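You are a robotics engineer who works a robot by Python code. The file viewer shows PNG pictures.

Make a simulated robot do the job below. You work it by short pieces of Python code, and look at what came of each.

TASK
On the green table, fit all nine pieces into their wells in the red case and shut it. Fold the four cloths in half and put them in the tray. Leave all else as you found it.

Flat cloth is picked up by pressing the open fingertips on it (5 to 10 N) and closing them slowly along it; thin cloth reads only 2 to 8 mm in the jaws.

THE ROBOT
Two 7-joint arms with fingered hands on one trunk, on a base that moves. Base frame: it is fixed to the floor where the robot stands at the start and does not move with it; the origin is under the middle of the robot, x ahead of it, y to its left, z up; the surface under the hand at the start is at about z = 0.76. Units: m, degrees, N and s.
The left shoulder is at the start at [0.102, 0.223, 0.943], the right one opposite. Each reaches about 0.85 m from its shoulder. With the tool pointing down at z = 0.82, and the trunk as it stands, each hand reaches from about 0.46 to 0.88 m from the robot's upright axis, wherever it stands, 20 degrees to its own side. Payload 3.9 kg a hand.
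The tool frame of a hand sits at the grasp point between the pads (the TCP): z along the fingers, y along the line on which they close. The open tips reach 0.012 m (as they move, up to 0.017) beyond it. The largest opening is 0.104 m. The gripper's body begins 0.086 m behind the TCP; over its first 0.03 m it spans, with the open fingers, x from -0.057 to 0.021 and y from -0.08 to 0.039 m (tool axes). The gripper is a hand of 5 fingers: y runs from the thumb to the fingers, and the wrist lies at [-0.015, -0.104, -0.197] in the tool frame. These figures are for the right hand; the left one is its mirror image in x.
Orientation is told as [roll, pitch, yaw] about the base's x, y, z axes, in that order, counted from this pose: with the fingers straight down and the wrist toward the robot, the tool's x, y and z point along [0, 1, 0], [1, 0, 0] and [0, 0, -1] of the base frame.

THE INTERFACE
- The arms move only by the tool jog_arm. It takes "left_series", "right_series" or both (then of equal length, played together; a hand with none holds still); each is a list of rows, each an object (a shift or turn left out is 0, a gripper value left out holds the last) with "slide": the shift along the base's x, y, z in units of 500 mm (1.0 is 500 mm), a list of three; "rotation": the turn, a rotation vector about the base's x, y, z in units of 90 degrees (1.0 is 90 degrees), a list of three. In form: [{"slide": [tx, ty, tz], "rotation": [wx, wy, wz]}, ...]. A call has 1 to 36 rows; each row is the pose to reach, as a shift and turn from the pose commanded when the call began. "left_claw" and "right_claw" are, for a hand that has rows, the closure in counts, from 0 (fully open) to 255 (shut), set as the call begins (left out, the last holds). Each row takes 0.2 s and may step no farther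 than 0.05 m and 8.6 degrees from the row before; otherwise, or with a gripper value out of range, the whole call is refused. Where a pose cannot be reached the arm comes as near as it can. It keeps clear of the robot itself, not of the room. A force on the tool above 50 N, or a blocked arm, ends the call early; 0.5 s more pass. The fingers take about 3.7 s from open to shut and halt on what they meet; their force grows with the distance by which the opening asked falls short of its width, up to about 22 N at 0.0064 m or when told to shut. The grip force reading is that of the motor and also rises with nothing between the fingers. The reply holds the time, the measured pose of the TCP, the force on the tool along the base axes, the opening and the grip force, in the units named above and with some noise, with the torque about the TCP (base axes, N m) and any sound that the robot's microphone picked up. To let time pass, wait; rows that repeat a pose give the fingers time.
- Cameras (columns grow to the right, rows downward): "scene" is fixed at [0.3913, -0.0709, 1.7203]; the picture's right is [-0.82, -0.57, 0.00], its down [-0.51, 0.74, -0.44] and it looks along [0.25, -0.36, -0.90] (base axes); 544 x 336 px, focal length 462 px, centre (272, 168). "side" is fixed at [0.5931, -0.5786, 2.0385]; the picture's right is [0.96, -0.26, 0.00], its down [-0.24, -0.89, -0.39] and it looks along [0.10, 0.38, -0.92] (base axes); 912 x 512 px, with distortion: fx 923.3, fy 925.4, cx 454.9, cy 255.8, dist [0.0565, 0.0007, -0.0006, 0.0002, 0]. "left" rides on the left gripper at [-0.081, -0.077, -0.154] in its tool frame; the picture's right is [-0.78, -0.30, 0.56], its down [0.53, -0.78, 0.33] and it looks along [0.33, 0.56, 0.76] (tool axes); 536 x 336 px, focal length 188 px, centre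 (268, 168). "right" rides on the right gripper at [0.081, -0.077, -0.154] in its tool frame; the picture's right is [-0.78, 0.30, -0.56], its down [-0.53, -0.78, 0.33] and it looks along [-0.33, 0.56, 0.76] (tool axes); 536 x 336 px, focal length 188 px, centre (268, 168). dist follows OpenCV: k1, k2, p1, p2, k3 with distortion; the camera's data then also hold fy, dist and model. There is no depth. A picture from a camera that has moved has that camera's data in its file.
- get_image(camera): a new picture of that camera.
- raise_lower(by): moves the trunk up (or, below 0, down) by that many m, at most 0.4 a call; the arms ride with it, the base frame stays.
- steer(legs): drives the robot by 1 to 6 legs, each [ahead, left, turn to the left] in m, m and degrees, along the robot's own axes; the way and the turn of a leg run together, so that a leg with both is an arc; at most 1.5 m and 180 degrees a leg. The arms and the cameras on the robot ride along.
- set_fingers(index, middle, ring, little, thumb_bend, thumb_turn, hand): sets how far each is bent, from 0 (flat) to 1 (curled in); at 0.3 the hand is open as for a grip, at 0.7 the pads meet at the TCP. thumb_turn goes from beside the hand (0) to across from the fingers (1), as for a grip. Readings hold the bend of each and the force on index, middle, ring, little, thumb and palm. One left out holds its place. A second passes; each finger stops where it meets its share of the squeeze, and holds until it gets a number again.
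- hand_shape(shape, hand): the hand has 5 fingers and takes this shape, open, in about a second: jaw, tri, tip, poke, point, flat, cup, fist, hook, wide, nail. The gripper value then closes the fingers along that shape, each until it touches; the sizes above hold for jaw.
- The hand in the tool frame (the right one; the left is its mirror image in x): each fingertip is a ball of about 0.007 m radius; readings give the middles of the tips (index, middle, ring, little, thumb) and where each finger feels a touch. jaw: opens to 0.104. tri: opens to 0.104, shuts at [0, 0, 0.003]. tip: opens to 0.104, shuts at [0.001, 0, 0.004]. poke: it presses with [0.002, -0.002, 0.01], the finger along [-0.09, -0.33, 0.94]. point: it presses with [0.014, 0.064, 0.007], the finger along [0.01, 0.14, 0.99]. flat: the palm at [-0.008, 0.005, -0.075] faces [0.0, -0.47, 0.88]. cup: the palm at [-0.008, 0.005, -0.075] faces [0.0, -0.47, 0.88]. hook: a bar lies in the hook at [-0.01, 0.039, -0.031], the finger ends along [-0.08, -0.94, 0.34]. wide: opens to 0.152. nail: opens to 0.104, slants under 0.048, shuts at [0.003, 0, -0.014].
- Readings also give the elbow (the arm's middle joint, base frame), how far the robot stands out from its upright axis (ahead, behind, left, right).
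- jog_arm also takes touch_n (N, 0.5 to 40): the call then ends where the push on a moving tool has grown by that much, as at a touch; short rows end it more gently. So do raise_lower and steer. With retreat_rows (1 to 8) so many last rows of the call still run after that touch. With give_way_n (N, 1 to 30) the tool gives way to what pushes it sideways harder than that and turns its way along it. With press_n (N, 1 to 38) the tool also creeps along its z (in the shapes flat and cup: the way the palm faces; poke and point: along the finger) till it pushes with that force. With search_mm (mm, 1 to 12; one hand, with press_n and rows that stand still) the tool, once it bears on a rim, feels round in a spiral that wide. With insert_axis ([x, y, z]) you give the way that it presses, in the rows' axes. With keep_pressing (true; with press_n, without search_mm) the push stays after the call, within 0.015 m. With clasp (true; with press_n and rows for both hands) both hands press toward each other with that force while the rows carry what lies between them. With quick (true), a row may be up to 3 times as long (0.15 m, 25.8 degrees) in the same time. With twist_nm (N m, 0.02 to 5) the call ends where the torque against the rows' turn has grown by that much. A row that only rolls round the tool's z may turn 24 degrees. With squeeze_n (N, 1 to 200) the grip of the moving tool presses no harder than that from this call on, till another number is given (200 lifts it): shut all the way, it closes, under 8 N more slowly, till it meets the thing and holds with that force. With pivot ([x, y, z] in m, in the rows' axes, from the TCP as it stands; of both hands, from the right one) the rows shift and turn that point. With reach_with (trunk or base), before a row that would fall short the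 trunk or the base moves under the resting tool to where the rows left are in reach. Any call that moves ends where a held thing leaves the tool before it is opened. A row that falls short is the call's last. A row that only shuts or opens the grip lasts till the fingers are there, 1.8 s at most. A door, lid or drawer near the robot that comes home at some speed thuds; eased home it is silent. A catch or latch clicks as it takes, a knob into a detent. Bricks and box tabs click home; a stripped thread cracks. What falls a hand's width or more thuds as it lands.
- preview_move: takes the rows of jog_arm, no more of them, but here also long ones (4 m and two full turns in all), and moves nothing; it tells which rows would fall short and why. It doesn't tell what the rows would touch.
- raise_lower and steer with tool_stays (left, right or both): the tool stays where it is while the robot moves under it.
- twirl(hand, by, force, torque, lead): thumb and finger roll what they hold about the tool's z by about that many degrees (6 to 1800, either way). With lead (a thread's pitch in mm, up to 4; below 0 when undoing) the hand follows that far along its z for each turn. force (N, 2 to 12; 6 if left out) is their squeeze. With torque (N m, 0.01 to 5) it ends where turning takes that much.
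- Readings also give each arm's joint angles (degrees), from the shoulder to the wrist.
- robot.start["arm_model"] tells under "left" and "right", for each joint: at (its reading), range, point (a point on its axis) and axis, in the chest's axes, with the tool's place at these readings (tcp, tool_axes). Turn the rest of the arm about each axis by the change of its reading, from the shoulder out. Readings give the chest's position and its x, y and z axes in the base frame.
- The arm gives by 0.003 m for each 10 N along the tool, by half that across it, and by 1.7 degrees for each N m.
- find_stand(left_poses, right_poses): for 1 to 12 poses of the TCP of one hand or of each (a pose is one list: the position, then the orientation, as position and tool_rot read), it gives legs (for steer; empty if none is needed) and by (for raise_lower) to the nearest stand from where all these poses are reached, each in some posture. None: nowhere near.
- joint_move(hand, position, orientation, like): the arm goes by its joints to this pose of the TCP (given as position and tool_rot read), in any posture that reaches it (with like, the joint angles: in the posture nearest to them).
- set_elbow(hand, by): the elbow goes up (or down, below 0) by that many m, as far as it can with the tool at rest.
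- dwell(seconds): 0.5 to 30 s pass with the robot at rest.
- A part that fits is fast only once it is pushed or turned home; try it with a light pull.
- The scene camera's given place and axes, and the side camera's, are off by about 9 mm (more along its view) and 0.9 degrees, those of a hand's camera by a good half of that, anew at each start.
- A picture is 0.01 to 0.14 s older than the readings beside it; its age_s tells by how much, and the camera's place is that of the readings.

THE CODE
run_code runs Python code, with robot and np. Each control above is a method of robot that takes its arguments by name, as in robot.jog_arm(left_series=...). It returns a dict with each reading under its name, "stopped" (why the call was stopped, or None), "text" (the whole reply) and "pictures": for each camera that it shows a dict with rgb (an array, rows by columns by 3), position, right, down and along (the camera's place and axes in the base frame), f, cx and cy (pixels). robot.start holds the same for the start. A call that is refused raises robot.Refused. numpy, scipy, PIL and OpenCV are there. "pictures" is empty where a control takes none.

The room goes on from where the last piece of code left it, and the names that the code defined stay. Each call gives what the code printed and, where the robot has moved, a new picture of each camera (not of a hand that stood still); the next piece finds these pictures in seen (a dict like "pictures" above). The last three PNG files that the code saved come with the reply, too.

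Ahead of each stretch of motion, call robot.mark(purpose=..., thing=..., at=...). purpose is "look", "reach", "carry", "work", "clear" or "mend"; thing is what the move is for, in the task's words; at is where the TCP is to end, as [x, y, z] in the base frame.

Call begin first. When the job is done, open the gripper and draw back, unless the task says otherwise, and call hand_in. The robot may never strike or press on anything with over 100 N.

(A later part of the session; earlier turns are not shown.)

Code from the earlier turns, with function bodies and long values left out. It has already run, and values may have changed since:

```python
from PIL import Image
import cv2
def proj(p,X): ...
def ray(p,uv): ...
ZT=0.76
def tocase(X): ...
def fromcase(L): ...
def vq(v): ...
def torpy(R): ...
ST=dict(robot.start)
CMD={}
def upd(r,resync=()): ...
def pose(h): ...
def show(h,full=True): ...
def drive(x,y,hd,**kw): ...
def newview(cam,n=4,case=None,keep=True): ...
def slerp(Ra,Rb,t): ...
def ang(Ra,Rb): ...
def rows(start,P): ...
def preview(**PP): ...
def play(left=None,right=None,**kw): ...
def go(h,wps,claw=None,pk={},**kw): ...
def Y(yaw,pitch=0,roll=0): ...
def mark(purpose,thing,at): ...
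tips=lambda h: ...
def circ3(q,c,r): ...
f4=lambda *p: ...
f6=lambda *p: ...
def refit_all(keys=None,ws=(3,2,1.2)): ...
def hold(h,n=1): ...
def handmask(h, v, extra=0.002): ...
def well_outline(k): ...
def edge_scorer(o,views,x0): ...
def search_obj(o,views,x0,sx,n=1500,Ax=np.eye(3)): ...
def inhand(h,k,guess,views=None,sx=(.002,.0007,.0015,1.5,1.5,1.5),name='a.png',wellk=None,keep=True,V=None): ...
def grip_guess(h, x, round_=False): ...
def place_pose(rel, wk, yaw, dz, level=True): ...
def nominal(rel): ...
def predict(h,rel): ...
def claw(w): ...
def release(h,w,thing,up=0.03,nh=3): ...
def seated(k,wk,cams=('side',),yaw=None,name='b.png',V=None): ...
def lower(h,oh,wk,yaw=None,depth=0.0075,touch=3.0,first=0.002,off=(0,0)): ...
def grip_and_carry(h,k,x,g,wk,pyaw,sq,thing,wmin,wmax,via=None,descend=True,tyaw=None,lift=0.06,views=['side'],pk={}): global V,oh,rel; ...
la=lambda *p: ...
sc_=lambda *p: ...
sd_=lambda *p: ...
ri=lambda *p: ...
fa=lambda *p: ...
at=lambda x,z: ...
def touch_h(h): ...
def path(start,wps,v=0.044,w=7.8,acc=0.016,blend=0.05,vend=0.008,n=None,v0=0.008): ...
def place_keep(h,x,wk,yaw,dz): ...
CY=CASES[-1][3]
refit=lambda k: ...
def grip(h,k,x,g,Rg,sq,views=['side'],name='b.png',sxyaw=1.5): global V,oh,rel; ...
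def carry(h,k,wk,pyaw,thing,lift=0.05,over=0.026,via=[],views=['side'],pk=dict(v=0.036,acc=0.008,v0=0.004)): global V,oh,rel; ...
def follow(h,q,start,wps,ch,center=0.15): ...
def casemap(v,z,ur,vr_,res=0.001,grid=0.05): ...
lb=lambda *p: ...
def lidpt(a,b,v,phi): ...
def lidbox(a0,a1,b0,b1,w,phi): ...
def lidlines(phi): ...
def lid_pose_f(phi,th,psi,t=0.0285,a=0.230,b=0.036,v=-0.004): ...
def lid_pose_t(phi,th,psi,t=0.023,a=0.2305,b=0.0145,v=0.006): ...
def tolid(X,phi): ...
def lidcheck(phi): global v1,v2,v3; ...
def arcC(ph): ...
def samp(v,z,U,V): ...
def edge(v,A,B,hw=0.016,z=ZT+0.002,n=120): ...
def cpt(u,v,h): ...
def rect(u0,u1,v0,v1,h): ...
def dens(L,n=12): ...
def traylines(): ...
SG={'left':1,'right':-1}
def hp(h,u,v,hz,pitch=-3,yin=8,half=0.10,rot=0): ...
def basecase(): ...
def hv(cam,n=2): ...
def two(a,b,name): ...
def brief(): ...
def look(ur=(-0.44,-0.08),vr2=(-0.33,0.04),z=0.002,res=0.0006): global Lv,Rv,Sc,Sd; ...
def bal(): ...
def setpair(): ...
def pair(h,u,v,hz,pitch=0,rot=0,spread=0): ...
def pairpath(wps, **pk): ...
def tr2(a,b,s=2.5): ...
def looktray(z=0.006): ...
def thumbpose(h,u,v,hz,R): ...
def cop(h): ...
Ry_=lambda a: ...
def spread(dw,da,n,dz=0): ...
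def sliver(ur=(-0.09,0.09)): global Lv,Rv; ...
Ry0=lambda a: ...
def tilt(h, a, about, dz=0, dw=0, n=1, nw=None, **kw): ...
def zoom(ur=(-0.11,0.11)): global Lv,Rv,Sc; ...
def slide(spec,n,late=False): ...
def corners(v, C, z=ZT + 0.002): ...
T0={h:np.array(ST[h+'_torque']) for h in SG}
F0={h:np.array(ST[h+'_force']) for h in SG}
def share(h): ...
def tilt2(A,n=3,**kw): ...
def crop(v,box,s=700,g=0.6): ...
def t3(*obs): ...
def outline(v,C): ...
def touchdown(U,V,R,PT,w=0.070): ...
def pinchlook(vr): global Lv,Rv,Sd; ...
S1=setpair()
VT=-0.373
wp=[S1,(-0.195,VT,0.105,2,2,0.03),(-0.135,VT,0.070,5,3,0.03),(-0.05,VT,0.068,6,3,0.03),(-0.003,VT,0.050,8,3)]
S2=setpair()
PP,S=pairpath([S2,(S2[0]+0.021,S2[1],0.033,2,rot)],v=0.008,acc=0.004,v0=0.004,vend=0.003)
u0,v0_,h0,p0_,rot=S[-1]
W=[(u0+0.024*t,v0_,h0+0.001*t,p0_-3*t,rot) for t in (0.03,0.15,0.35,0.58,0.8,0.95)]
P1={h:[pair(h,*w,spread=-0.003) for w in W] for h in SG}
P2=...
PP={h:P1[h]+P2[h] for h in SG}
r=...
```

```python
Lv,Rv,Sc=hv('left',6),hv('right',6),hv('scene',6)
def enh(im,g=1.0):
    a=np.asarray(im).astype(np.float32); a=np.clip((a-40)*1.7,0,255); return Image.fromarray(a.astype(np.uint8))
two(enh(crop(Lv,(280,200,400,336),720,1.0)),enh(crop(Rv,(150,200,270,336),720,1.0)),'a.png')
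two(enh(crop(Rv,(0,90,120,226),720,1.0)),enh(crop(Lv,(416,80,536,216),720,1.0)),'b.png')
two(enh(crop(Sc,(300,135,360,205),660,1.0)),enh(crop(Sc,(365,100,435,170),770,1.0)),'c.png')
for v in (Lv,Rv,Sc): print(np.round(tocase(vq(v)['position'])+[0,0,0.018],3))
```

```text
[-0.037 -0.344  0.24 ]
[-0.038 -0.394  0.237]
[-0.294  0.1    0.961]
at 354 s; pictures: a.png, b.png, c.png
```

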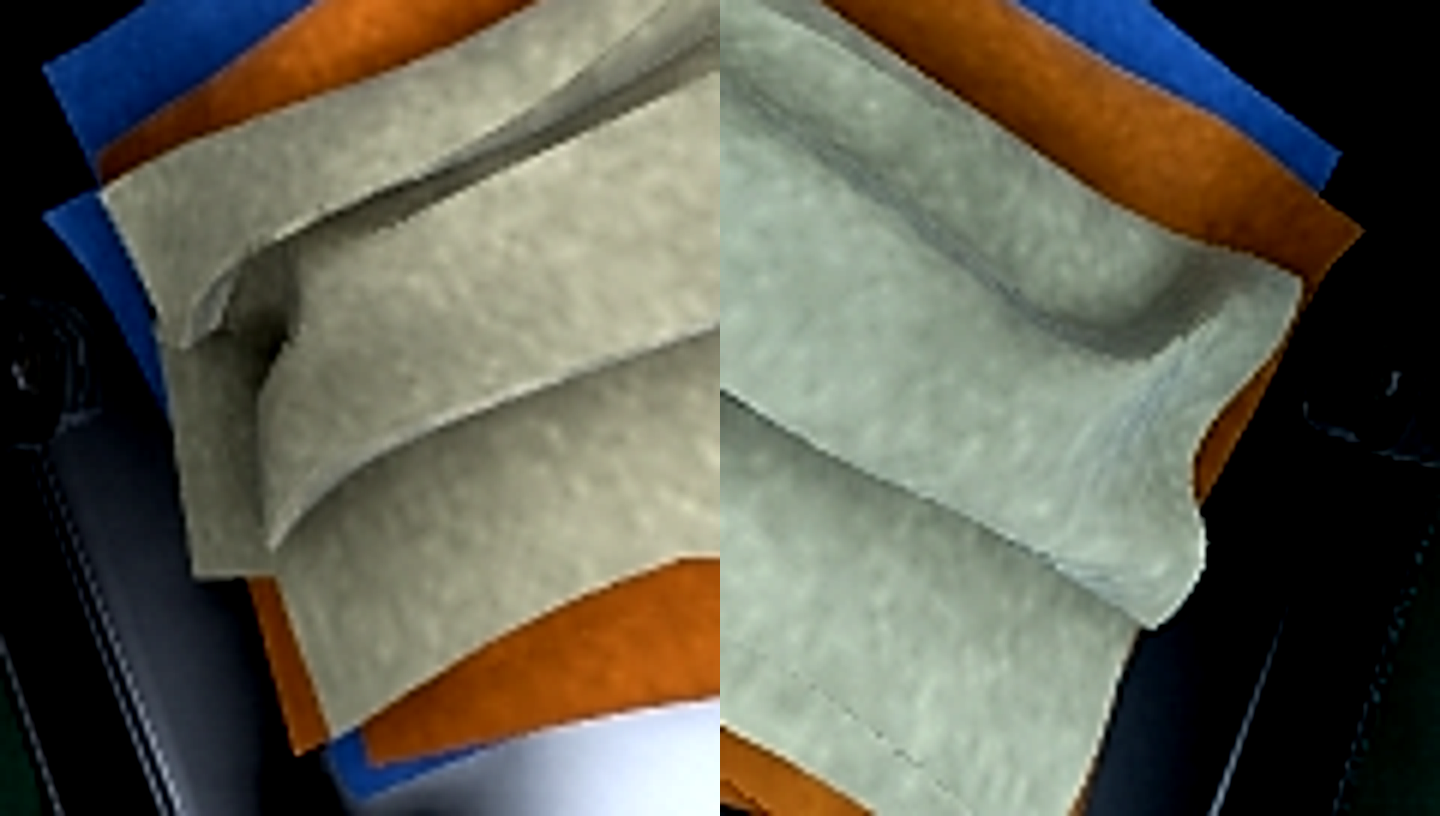

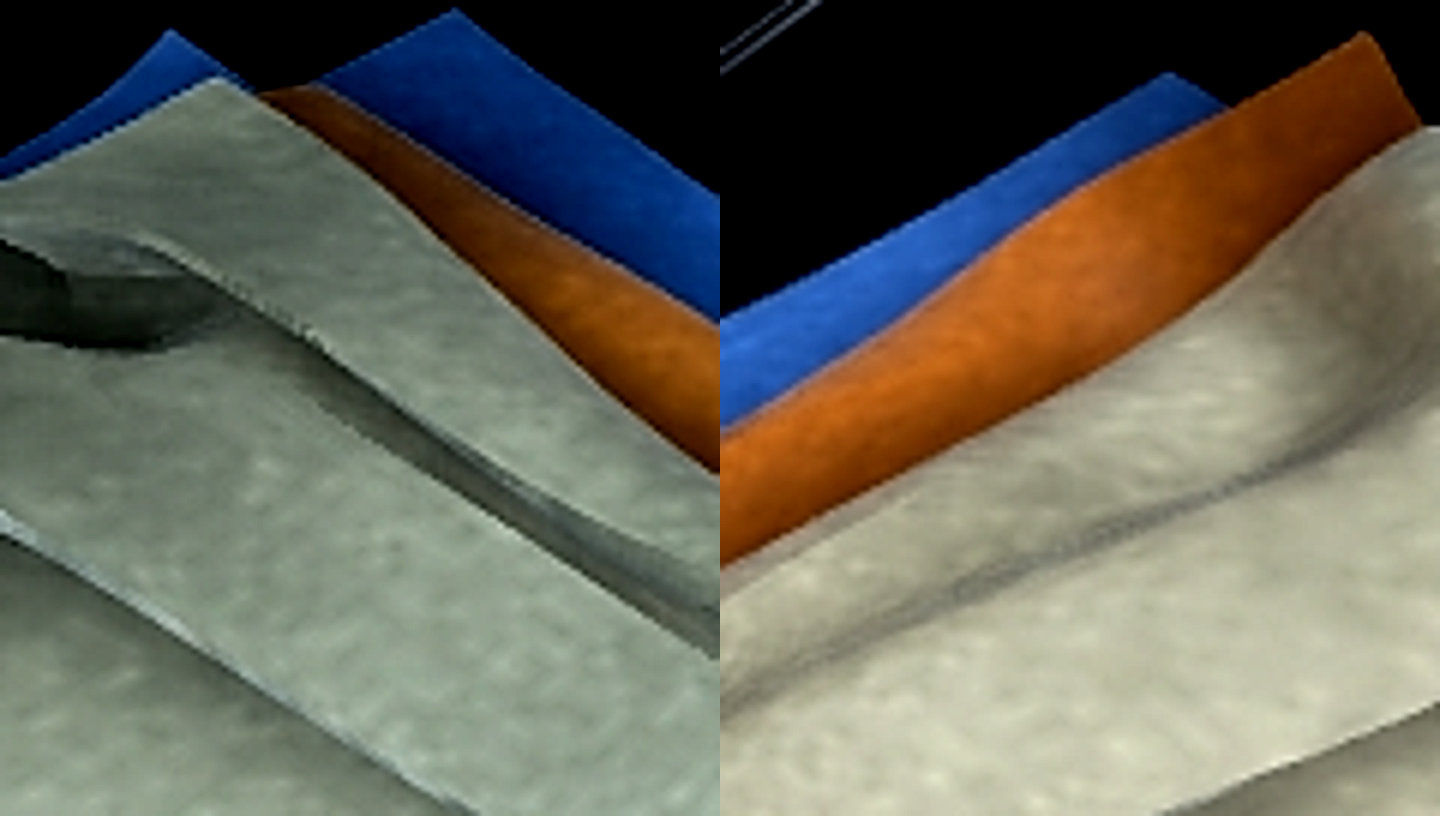

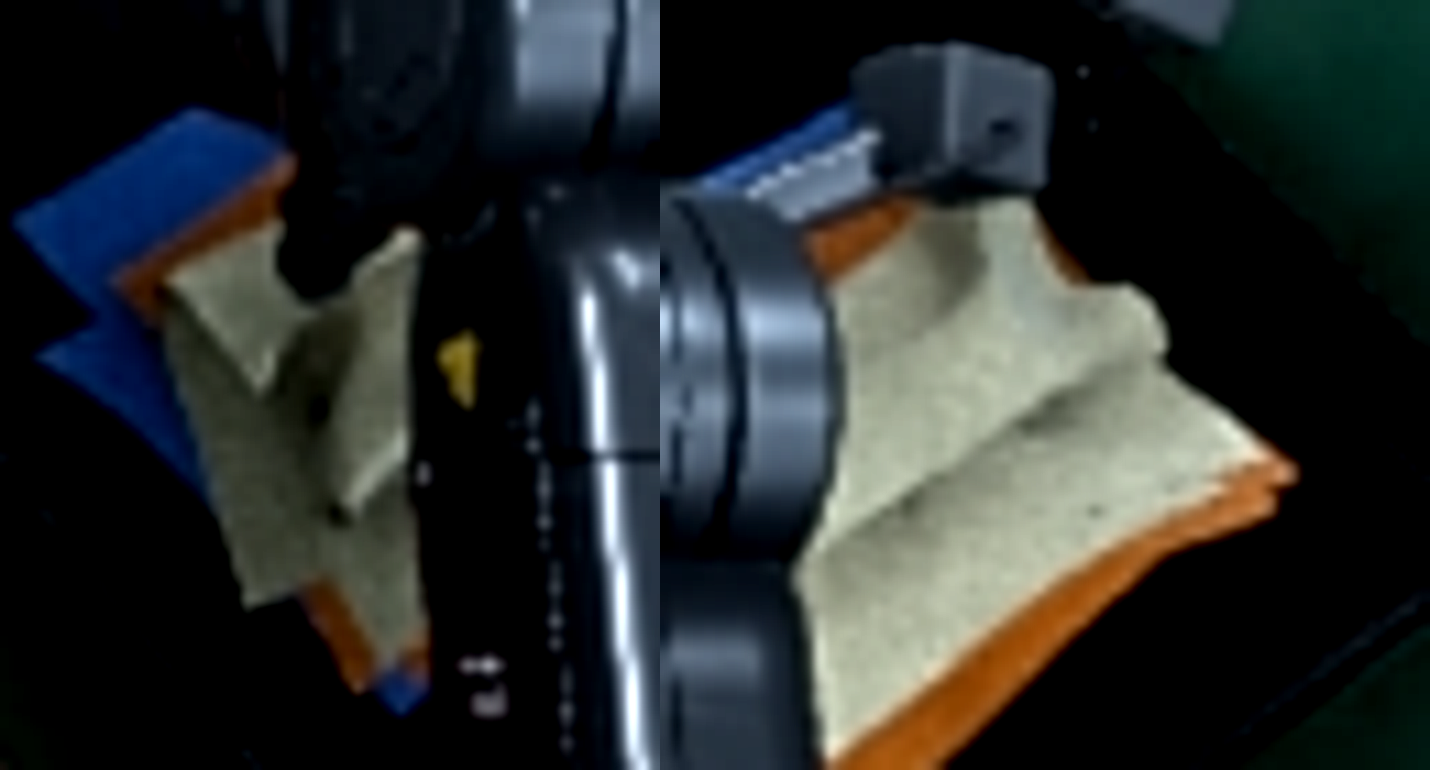

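```python
from scipy import ndimage as ndi
def gmap(v,hz,ur,vr,res):
    us=np.arange(ur[1],ur[0],-res)-res/2; vs_=np.arange(vr[1],vr[0],-res)-res/2
    U,Vv=np.meshgrid(us,vs_,indexing='ij'); X=fromcase(np.stack([U,Vv,np.zeros_like(U)],-1)); X[...,2]=ZT+hz
    q=vq(v); uv=proj(q,X)-0.5; g=v['p']['rgb'].astype(np.float32).mean(2)
    ok=(uv[...,0]>1)&(uv[...,0]<g.shape[1]-2)&(uv[...,1]>1)&(uv[...,1]<g.shape[0]-2)
    return cv2.remap(g,uv[...,0].astype(np.float32),uv[...,1].astype(np.float32),cv2.INTER_CUBIC),ok,us,vs_
def sweep(A,B,ur,vr,hs,res=0.0007,su=3,sv=14):
    C=[]
    for hz in hs:
        a,oa,us,vs_=gmap(A,hz,ur,vr,res); b,ob_,_,_=gmap(B,hz,ur,vr,res)
        def hpf(x): 
            x=ndi.gaussian_filter(x,0.8); return x-ndi.gaussian_filter1d(x,5,axis=1)
        a,b=np.clip(hpf(a),-6,6),np.clip(hpf(b),-6,6); m=ndi.binary_erosion(oa&ob_,iterations=6).astype(float); best=None
        for sh in (-2,-1,0,1,2):
            bb=np.roll(b,sh,0); G=lambda x: ndi.gaussian_filter(x*m,(su,sv))
            c=G(a*bb)/np.sqrt(G(a*a)*G(bb*bb)+1e-9)*(m>0); best=c if best is None else np.maximum(best,c)
        C.append(best)
    C=np.array(C); return np.array(hs)[C.argmax(0)],C.max(0),us,vs_
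hs=np.arange(-0.004,0.05,0.001)
H,Cc,us,vs_=sweep(Lv,Rv,(-0.09,0.075),(-0.52,-0.23),hs)
vv=[-0.27,-0.29,-0.31,-0.34,-0.38,-0.42,-0.45,-0.47,-0.49]
print('u     ',vv)
for u in np.arange(0.06,-0.085,-0.005):
    i=np.argmin(abs(us-u)); print('%6.3f'%u,' '.join(('%3d(%.1f)'%(round(H[i,np.argmin(abs(vs_-v))]*1000),Cc[i,np.argmin(abs(vs_-v))])) if Cc[i,np.argmin(abs(vs_-v))]>0.2 else '   -    ' for v in vv))
img=cv2.applyColorMap(np.clip((H)/0.045*255,0,255).astype(np.uint8),cv2.COLORMAP_JET)[...,::-1].copy(); img[Cc<0.35]=0
two(Image.fromarray(img).resize((img.shape[1]*2,img.shape[0]*2),Image.NEAREST),casemap(Lv,ZT+0.02,(-0.09,0.075),(-0.52,-0.23),0.00035,0.02),'a.png')
```

```text
u      [-0.27, -0.29, -0.31, -0.34, -0.38, -0.42, -0.45, -0.47, -0.49]
 0.060   9(1.0)   9(0.8)   8(0.9)   8(0.8)   7(0.9)   6(0.9)   5(0.8)  -4(0.5)  49(0.3)
 0.055   9(1.0)   8(0.8)   8(0.8)   8(0.8)   8(0.9)   7(0.9)  13(0.8)   6(0.5)  14(0.3)
 0.050   9(1.0)   9(0.8)   9(0.7)   8(0.8)   8(0.9)   7(0.9)   5(0.7)   6(0.6)   4(0.7)
 0.045   9(0.9)  13(0.4)  13(0.3)  12(0.3)   9(0.7)   7(0.8)   6(0.9)   6(0.8)   4(1.0)
 0.040  11(0.7)  -4(0.4)  20(0.4)    -      50(0.3)  39(0.5)  46(0.7)  10(0.6)   5(0.8)
 0.035   7(0.4)  -1(0.7)  23(0.8)  23(0.4)  22(0.4)  50(0.4)  15(0.6)  15(0.7)  12(0.5)
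 0.030  26(0.4)  26(0.8)  25(0.9)  24(0.7)  23(0.6)  19(0.7)  18(0.8)  16(0.8)  16(0.9)
 0.025  31(0.5)  30(0.8)  27(0.8)  21(0.8)  21(0.7)  18(0.8)  17(0.8)  13(0.8)  13(0.9)
 0.020  31(0.5)  32(0.8)  31(0.8)  25(0.5)  50(0.3)  16(0.7)  15(0.8)  11(0.7)  10(0.7)
 0.015  32(0.5)  35(0.8)  35(0.8)  32(0.7)  -4(0.5)  20(0.4)  16(0.6)  12(0.6)  14(0.6)
 0.010  34(0.8)  37(0.8)  37(0.8)  35(0.8)  31(0.6)  23(0.6)  18(0.8)  14(0.8)   7(0.6)
 0.005  20(0.6)  31(0.4)  37(0.4)  36(0.6)  30(0.6)  24(0.8)  18(0.7)  15(0.7)    -    
 0.000  29(0.6)  32(0.7)  34(0.6)  34(0.4)  26(0.5)  22(0.8)  20(0.8)  18(0.7)    -    
-0.005  18(0.7)  32(0.8)  34(0.7)  33(0.4)  30(0.7)  25(0.4)  22(0.7)  17(0.3)    -    
-0.010   7(0.2)  30(0.8)  32(0.9)  32(0.7)  32(0.9)  32(0.7)  30(0.3)   5(0.3)    -    
-0.015    -      30(0.7)  31(0.9)  30(0.9)  31(0.9)  34(0.9)  37(0.5)    -        -    
-0.020    -      29(0.6)  30(0.8)  29(0.9)  31(0.9)  35(0.9)    -        -        -    
-0.025    -        -      30(0.9)  28(0.9)  30(0.9)  34(0.8)   2(0.3)    -        -    
-0.030    -        -      28(0.6)  27(0.7)  29(0.9)  34(0.8)   2(0.3)    -        -    
-0.035    -        -      12(0.8)  11(0.5)  29(0.3)  33(0.4)    -        -        -    
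-0.040    -        -      12(0.8)  11(0.9)  12(0.8)  21(0.5)    -        -        -    
-0.045    -        -      12(0.7)  12(0.9)  14(0.9)  17(0.6)    -        -        -    
-0.050    -        -       6(0.4)  12(0.9)  14(0.9)  19(0.4)    -        -        -    
-0.055    -        -        -      12(0.9)  14(0.9)  -4(0.2)    -        -        -    
-0.060    -        -        -      11(0.9)  15(0.9)  -4(0.3)    -        -        -    
-0.065    -        -        -      10(0.9)  15(0.8)    -        -        -        -    
-0.070    -        -        -       7(0.9)  14(0.7)    -        -        -        -    
-0.075    -        -        -       7(0.5)  10(0.6)    -        -        -        -    
-0.080    -        -        -       5(0.5)   7(0.6)    -        -        -        -    
-0.085    -        -        -        -       7(0.3)    -        -        -        -
at 354 s; pictures: a.png
```

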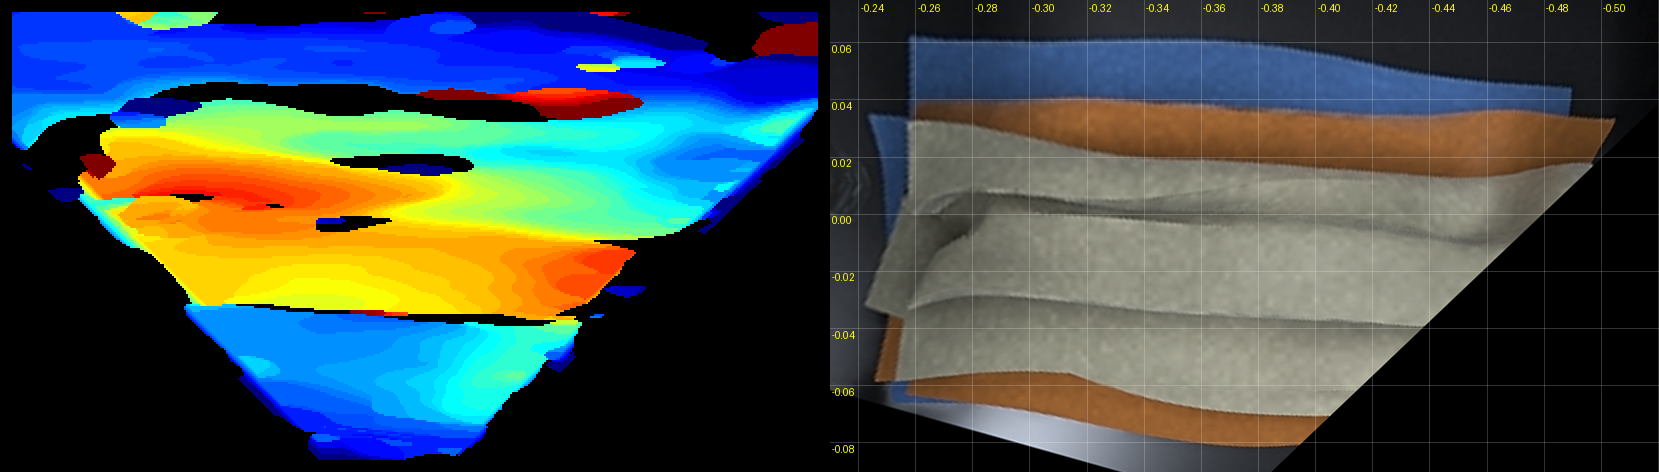

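```python
q=vq(Rv); p_,R_=pose('right')
for nm,px in (('IP disc closed',(275.6,209.9)),('thumb back',(283,226)),('base low',(300,247)),('base',(335,222)),('DIP disc',(292,158)),('finger back',(290,152))):
    d=R_.T@ray(q,np.array(px,float)); o=R_.T@(q['position']-p_); X=o+d*(0.008-o[0])/d[0]; print(nm,np.round(X,4))
def thumbpose(h,u,v,hz,w,pitch,yin=4):
    # TCP pose that puts the thumb tip's middle at (u,v,hz) for opening w
    R=Y(CY-SG[h]*yin,pitch=pitch); zt=np.interp(w,[0,0.07,0.09,0.104],[0.003,0.003,0.0022,0.0008])
    return cpt(u,v,hz)-R@np.array([0,-(w/2+0.007),zt]),R
TH={'left':(-0.049,-0.276),'right':(-0.062,-0.476)}
for h in SG: CMD[h]=pose(h)
PA={}
for h in SG:
    u,v=TH[h]; ub_={'left':-0.067,'right':-0.072}[h]; hb={'left':0.0225,'right':0.026}[h]
    PA[h]=path(CMD[h],[thumbpose(h,ub_-0.003,v,0.06,0.006,-6)+(0.02,),thumbpose(h,ub_,v,hb,0.006,-8)],v=0.018,acc=0.005,vend=0.003,n=15)
r=robot.preview_move(left_series=rows(CMD['left'],PA['left']),right_series=rows(CMD['right'],PA['right'])); print(r['text'].split('\nleft fing')[0])
print(np.round([tocase(p[0])+[0,0,0.018] for p in PA['right']],3))
```

```text
IP disc closed [ 0.008  -0.0088 -0.0201]
thumb back [ 0.008  -0.0248 -0.0366]
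base low [ 0.008  -0.0403 -0.059 ]
base [ 0.008  -0.0279 -0.0825]
DIP disc [ 0.008   0.0483 -0.022 ]
finger back [ 0.008   0.0607 -0.0146]
every row is in reach
[[ 0.035 -0.472  0.089]
 [ 0.027 -0.473  0.086]
 [ 0.016 -0.473  0.084]
 [ 0.004 -0.473  0.081]
 [-0.007 -0.474  0.078]
 [-0.019 -0.474  0.075]
 [-0.031 -0.474  0.073]
 [-0.042 -0.475  0.07 ]
 [-0.053 -0.475  0.066]
 [-0.061 -0.475  0.059]
 [-0.064 -0.475  0.051]
 [-0.064 -0.475  0.043]
 [-0.063 -0.475  0.037]
 [-0.063 -0.475  0.033]
 [-0.063 -0.475  0.03 ]]
at 354 s; pictures: scene, side
```

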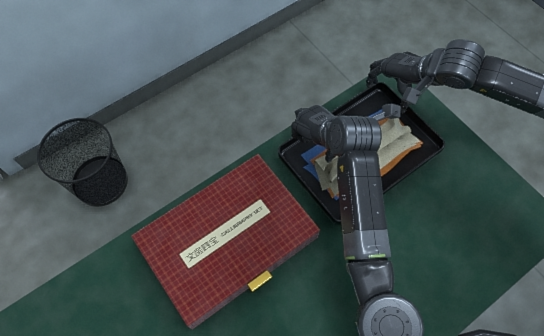

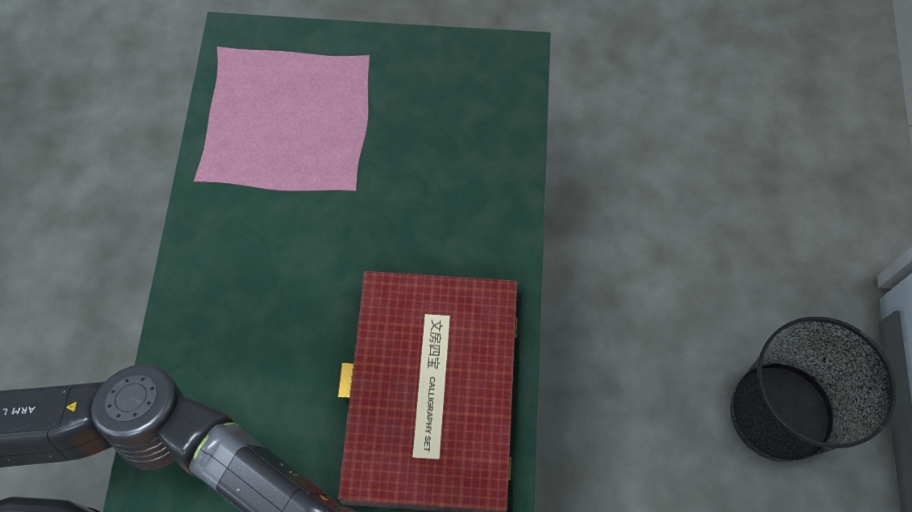

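```python
mark('mend','beige cloth',PA['left'][-1][0])
r=play(**PA,left_claw=claw(0.006),right_claw=claw(0.006)); print(r['stopped']); brief()
for h in SG: print(np.round(np.array([tocase(t) for t in tips(h)])[[0,1,4]]+[0,0,0.018],4))
Lv,Rv=hv('left',3),hv('right',3)
two(crop(Lv,(200,0,536,336),672,0.8),crop(Rv,(0,0,336,336),672,0.8),'c.png')
two(casemap(Lv,ZT+0.015,(-0.12,0.10),(-0.53,-0.22),0.0005,0.02),casemap(Rv,ZT+0.015,(-0.12,0.10),(-0.53,-0.22),0.0005,0.02),'a.png')
```

```text
TEXT: ["left joints allow a turn about the tool's z of: [110.0, -110.0]", "right joints allow a turn about the tool's z of: [120.0, -30.0]"]
None
left uvh [-0.0574 -0.2763  0.0268] [ 0.1 -8.1 -3.9] F [0.6, 0.4, -0.6] w 0.0059 gf 0.1 ff [0.0, 0.0, 0.0, 0.1, 0.0, 0.0] el [-0.36  0.17]
right uvh [-0.0631 -0.4757  0.0301] [ 0.  -8.2  4. ] F [0.0, 0.2, 0.3] w 0.007 gf 0.2 ff [0.0, 0.0, 0.0, 0.0, 0.0, 0.1] el [-0.36  0.24]
[[-0.047  -0.2859  0.0241]
 [-0.0467 -0.2684  0.0239]
 [-0.0682 -0.2754  0.0223]]
[[-0.0529 -0.4658  0.0279]
 [-0.0524 -0.4836  0.0286]
 [-0.0747 -0.4761  0.0254]]
at 357 s; pictures: scene, right, left, side, c.png, a.png
```

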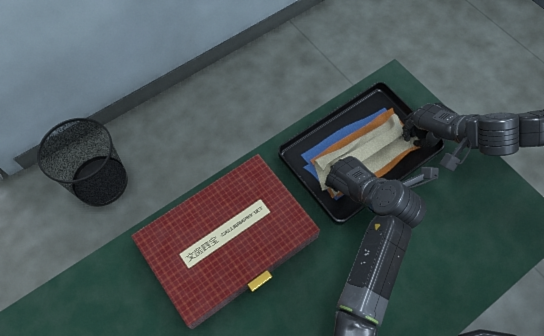

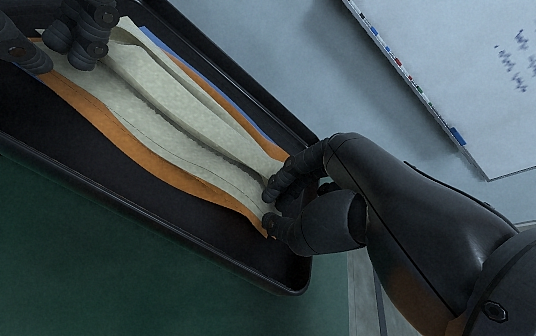

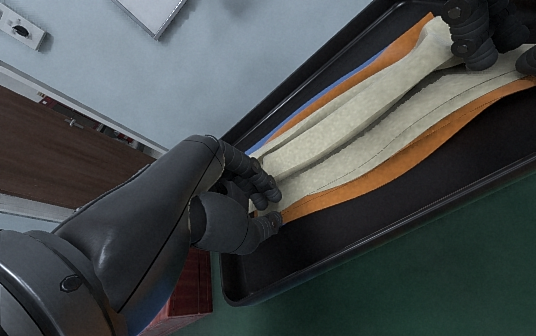

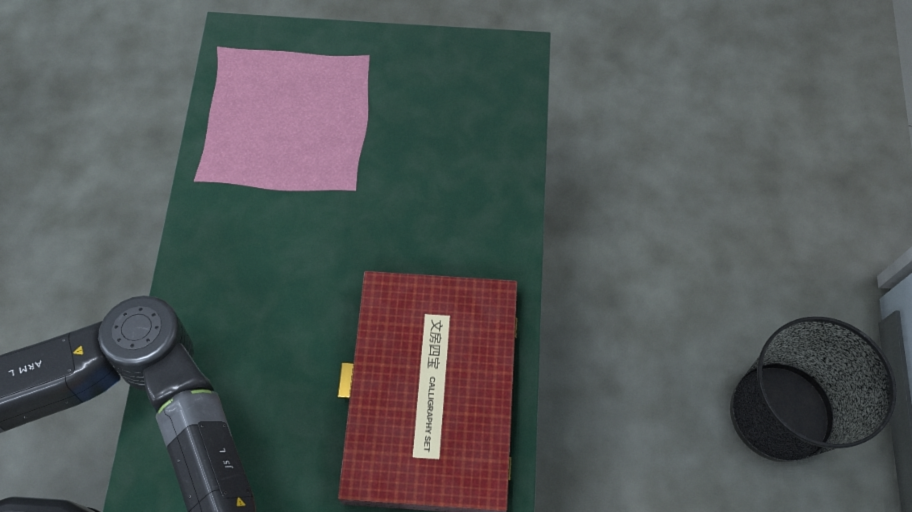

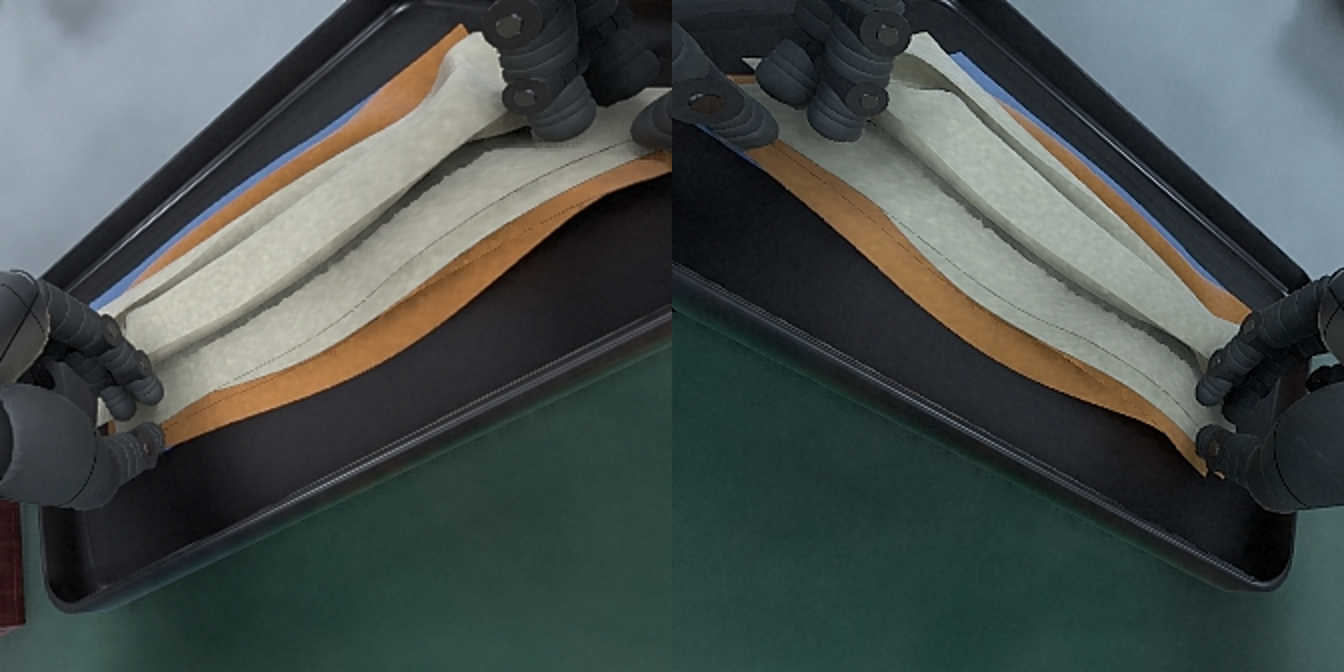

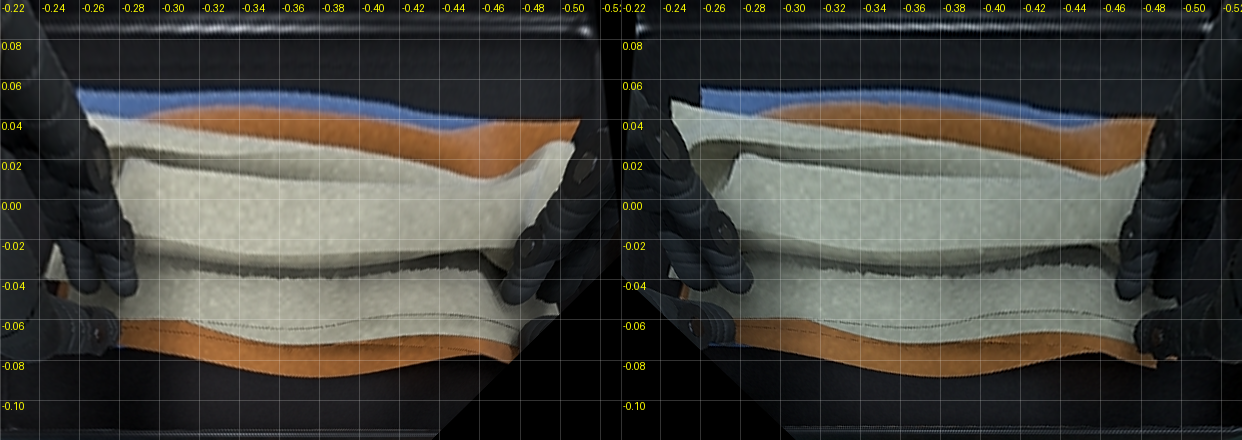

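```python
for h in SG: CMD[h]=pose(h); F0[h]=np.array(ST[h+'_force']); T0[h]=np.array(ST[h+'_torque'])
TH={'left':(-0.047,-0.277),'right':(-0.058,-0.475)}
PA={}
for h in SG:
    u,v=TH[h]; hb={'left':0.0225,'right':0.026}[h]
    PA[h]=path(CMD[h],[thumbpose(h,u,v,hb,0.006,-10)+(0.003,),thumbpose(h,u,v,hb-0.004,0.006,-11)],v=0.006,acc=0.003,v0=0.003,vend=0.002,n=6)
r=play(**PA); print(r['stopped']); brief()
for h in SG: CMD[h]=pose(h); F0[h]=np.array(ST[h+'_force']); T0[h]=np.array(ST[h+'_torque'])
r=play(left=hold('left',4),right=hold('right',4),press_n=3,left_claw=claw(0.012),right_claw=claw(0.012)); print(r['stopped']); brief()
for h in SG: print(np.round(np.array([tocase(t) for t in tips(h)])[[0,1,4]]+[0,0,0.018],4))
Lv,Rv=hv('left',3),hv('right',3)
two(crop(Lv,(200,0,536,336),672,0.8),crop(Rv,(0,0,336,336),672,0.8),'c.png')
```

```text
TEXT: ["left joints allow a turn about the tool's z of: [110.0, -110.0]", "right joints allow a turn about the tool's z of: [110.0, -30.0]"]
None
left uvh [-0.0389 -0.2777  0.0241] [ -0.2 -10.7  -3.9] F [0.7, 0.4, -0.6] w 0.0059 gf 0.0 ff [0.0, 0.0, 0.0, 0.0, 0.0, 0.0] el [-0.35  0.16]
right uvh [-0.0492 -0.4738  0.0278] [ -0.1 -10.8   4. ] F [-0.1, 0.6, 0.4] w 0.007 gf 0.1 ff [0.0, 0.0, 0.0, 0.0, 0.0, 0.1] el [-0.36  0.24]
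TEXT: ["left joints allow a turn about the tool's z of: [110.0, -110.0]", "right joints allow a turn about the tool's z of: [110.0, -30.0]"]
None
left uvh [-0.037  -0.2777  0.0192] [ -0.2 -10.7  -3.9] F [-0.6, 1.1, 4.1] w 0.0118 gf 0.1 ff [0.0, 0.0, 0.0, 0.0, 0.0, 0.0] el [-0.35  0.16]
right uvh [-0.0483 -0.4738  0.024 ] [ -0.1 -10.8   4. ] F [-0.3, 0.1, 1.2] w 0.0141 gf 0.0 ff [0.0, 0.0, 0.0, 0.0, 0.1, 0.0] el [-0.36  0.23]
[[-0.0238 -0.2875  0.0177]
 [-0.0226 -0.2699  0.0179]
 [-0.05   -0.2763  0.0142]]
[[-0.0358 -0.4645  0.0225]
 [-0.0339 -0.4819  0.0229]
 [-0.0618 -0.4743  0.0183]]
at 361 s; pictures: scene, right, left, side, c.png
```

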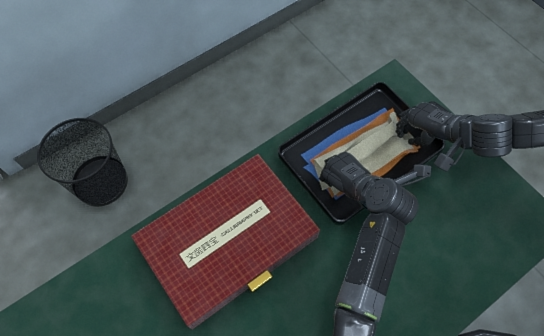

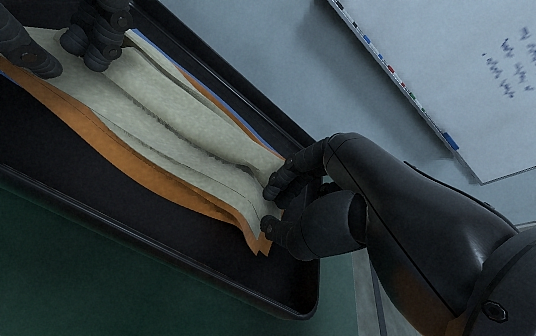

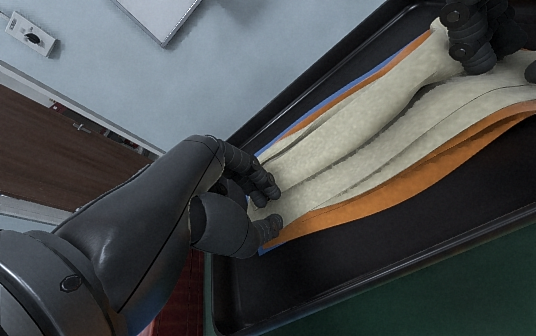

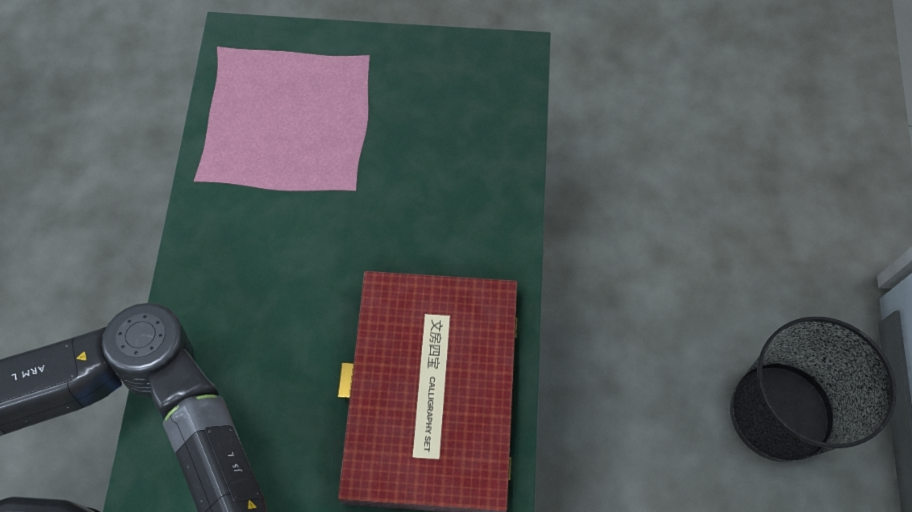

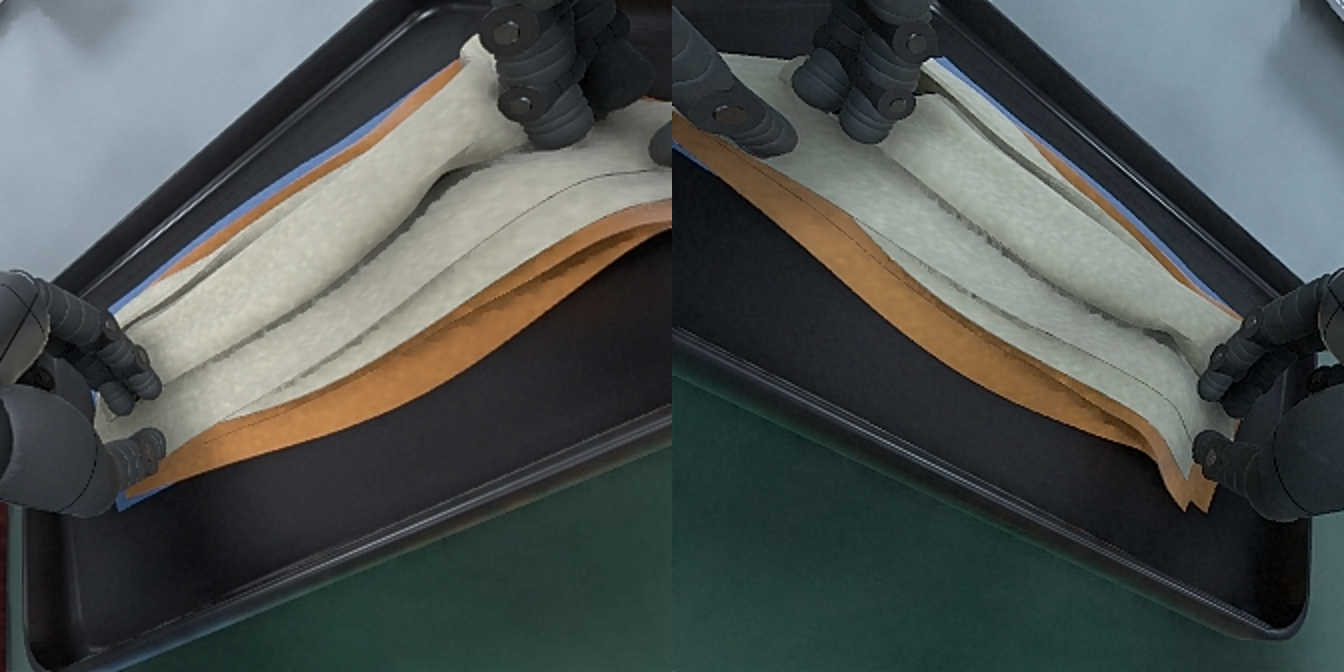

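```python
def sweep_rows(h,w0,w1,T0_,dz,gap,n):
    out=[]; p0,R0_=CMD[h]; pit0=torpy(R0_)[1]
    def zt(w): return np.interp(w,[0,0.07,0.09,0.104],[0.003,0.003,0.0022,0.0008])
    th=p0+R0_@np.array([0,-(w0/2+0.007),zt(w0)])
    for i in range(1,n+1):
        t=i/n; w=w0+(w1-w0)*t; pit=-np.degrees(np.arcsin((gap+0.0015*w/0.1)/(w+0.014))); pit=pit0+(pit-pit0)*min(1,i/3)
        R=Y(CY-SG[h]*4,pitch=pit); out.append((th+[0,0,dz*min(1,i/2)]-R@np.array([0,-(w/2+0.007),zt(w)]),R))
    return out
for h in SG: CMD[h]=pose(h)
PP={'left':sweep_rows('left',0.012,0.057,None,0.0,0.0052,8),'right':sweep_rows('right',0.013,0.057,None,-0.002,0.0045,8)}
mark('mend','beige cloth',PP['left'][-1][0])
t0=ST['clock']; r=play(**PP,left_claw=claw(0.057),right_claw=claw(0.057)); print(r['stopped'],ST['clock']-t0); brief()
for h in SG: print(np.round(np.array([tocase(t) for t in tips(h)])[[0,1,4]]+[0,0,0.018],4))
Lv,Rv=hv('left',3),hv('right',3)
two(crop(Lv,(200,0,536,336),672,0.8),crop(Rv,(0,0,336,336),672,0.8),'c.png')
two(casemap(Lv,ZT+0.015,(-0.12,0.10),(-0.53,-0.22),0.0005,0.02),casemap(Rv,ZT+0.015,(-0.12,0.10),(-0.53,-0.22),0.0005,0.02),'a.png')
```

```text
TEXT: ["left joints allow a turn about the tool's z of: [80.0, -80.0]", "right joints allow a turn about the tool's z of: [90.0, -30.0]"]
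None 2.3000000000000114
left uvh [-0.0143 -0.2795  0.0182] [ 0.  -5.1 -4.2] F [0.5, 0.4, -0.3] w 0.0366 gf 5.8 ff [0.0, 0.0, 0.0, 0.0, 0.0, 0.0] el [-0.34  0.17]
right uvh [-0.0256 -0.4723  0.021 ] [ 0.1 -4.7  4.1] F [-0.2, 0.2, 0.1] w 0.0237 gf 0.9 ff [0.0, 0.0, 0.0, 0.0, 0.1, 0.1] el [-0.35  0.23]
[[ 0.0088 -0.2893  0.0177]
 [ 0.0096 -0.2724  0.0179]
 [-0.0328 -0.2794  0.0148]]
[[-0.0096 -0.4633  0.0182]
 [-0.0076 -0.4799  0.0199]
 [-0.0458 -0.474   0.0178]]
at 363 s; pictures: scene, right, left, side, c.png, a.png
```

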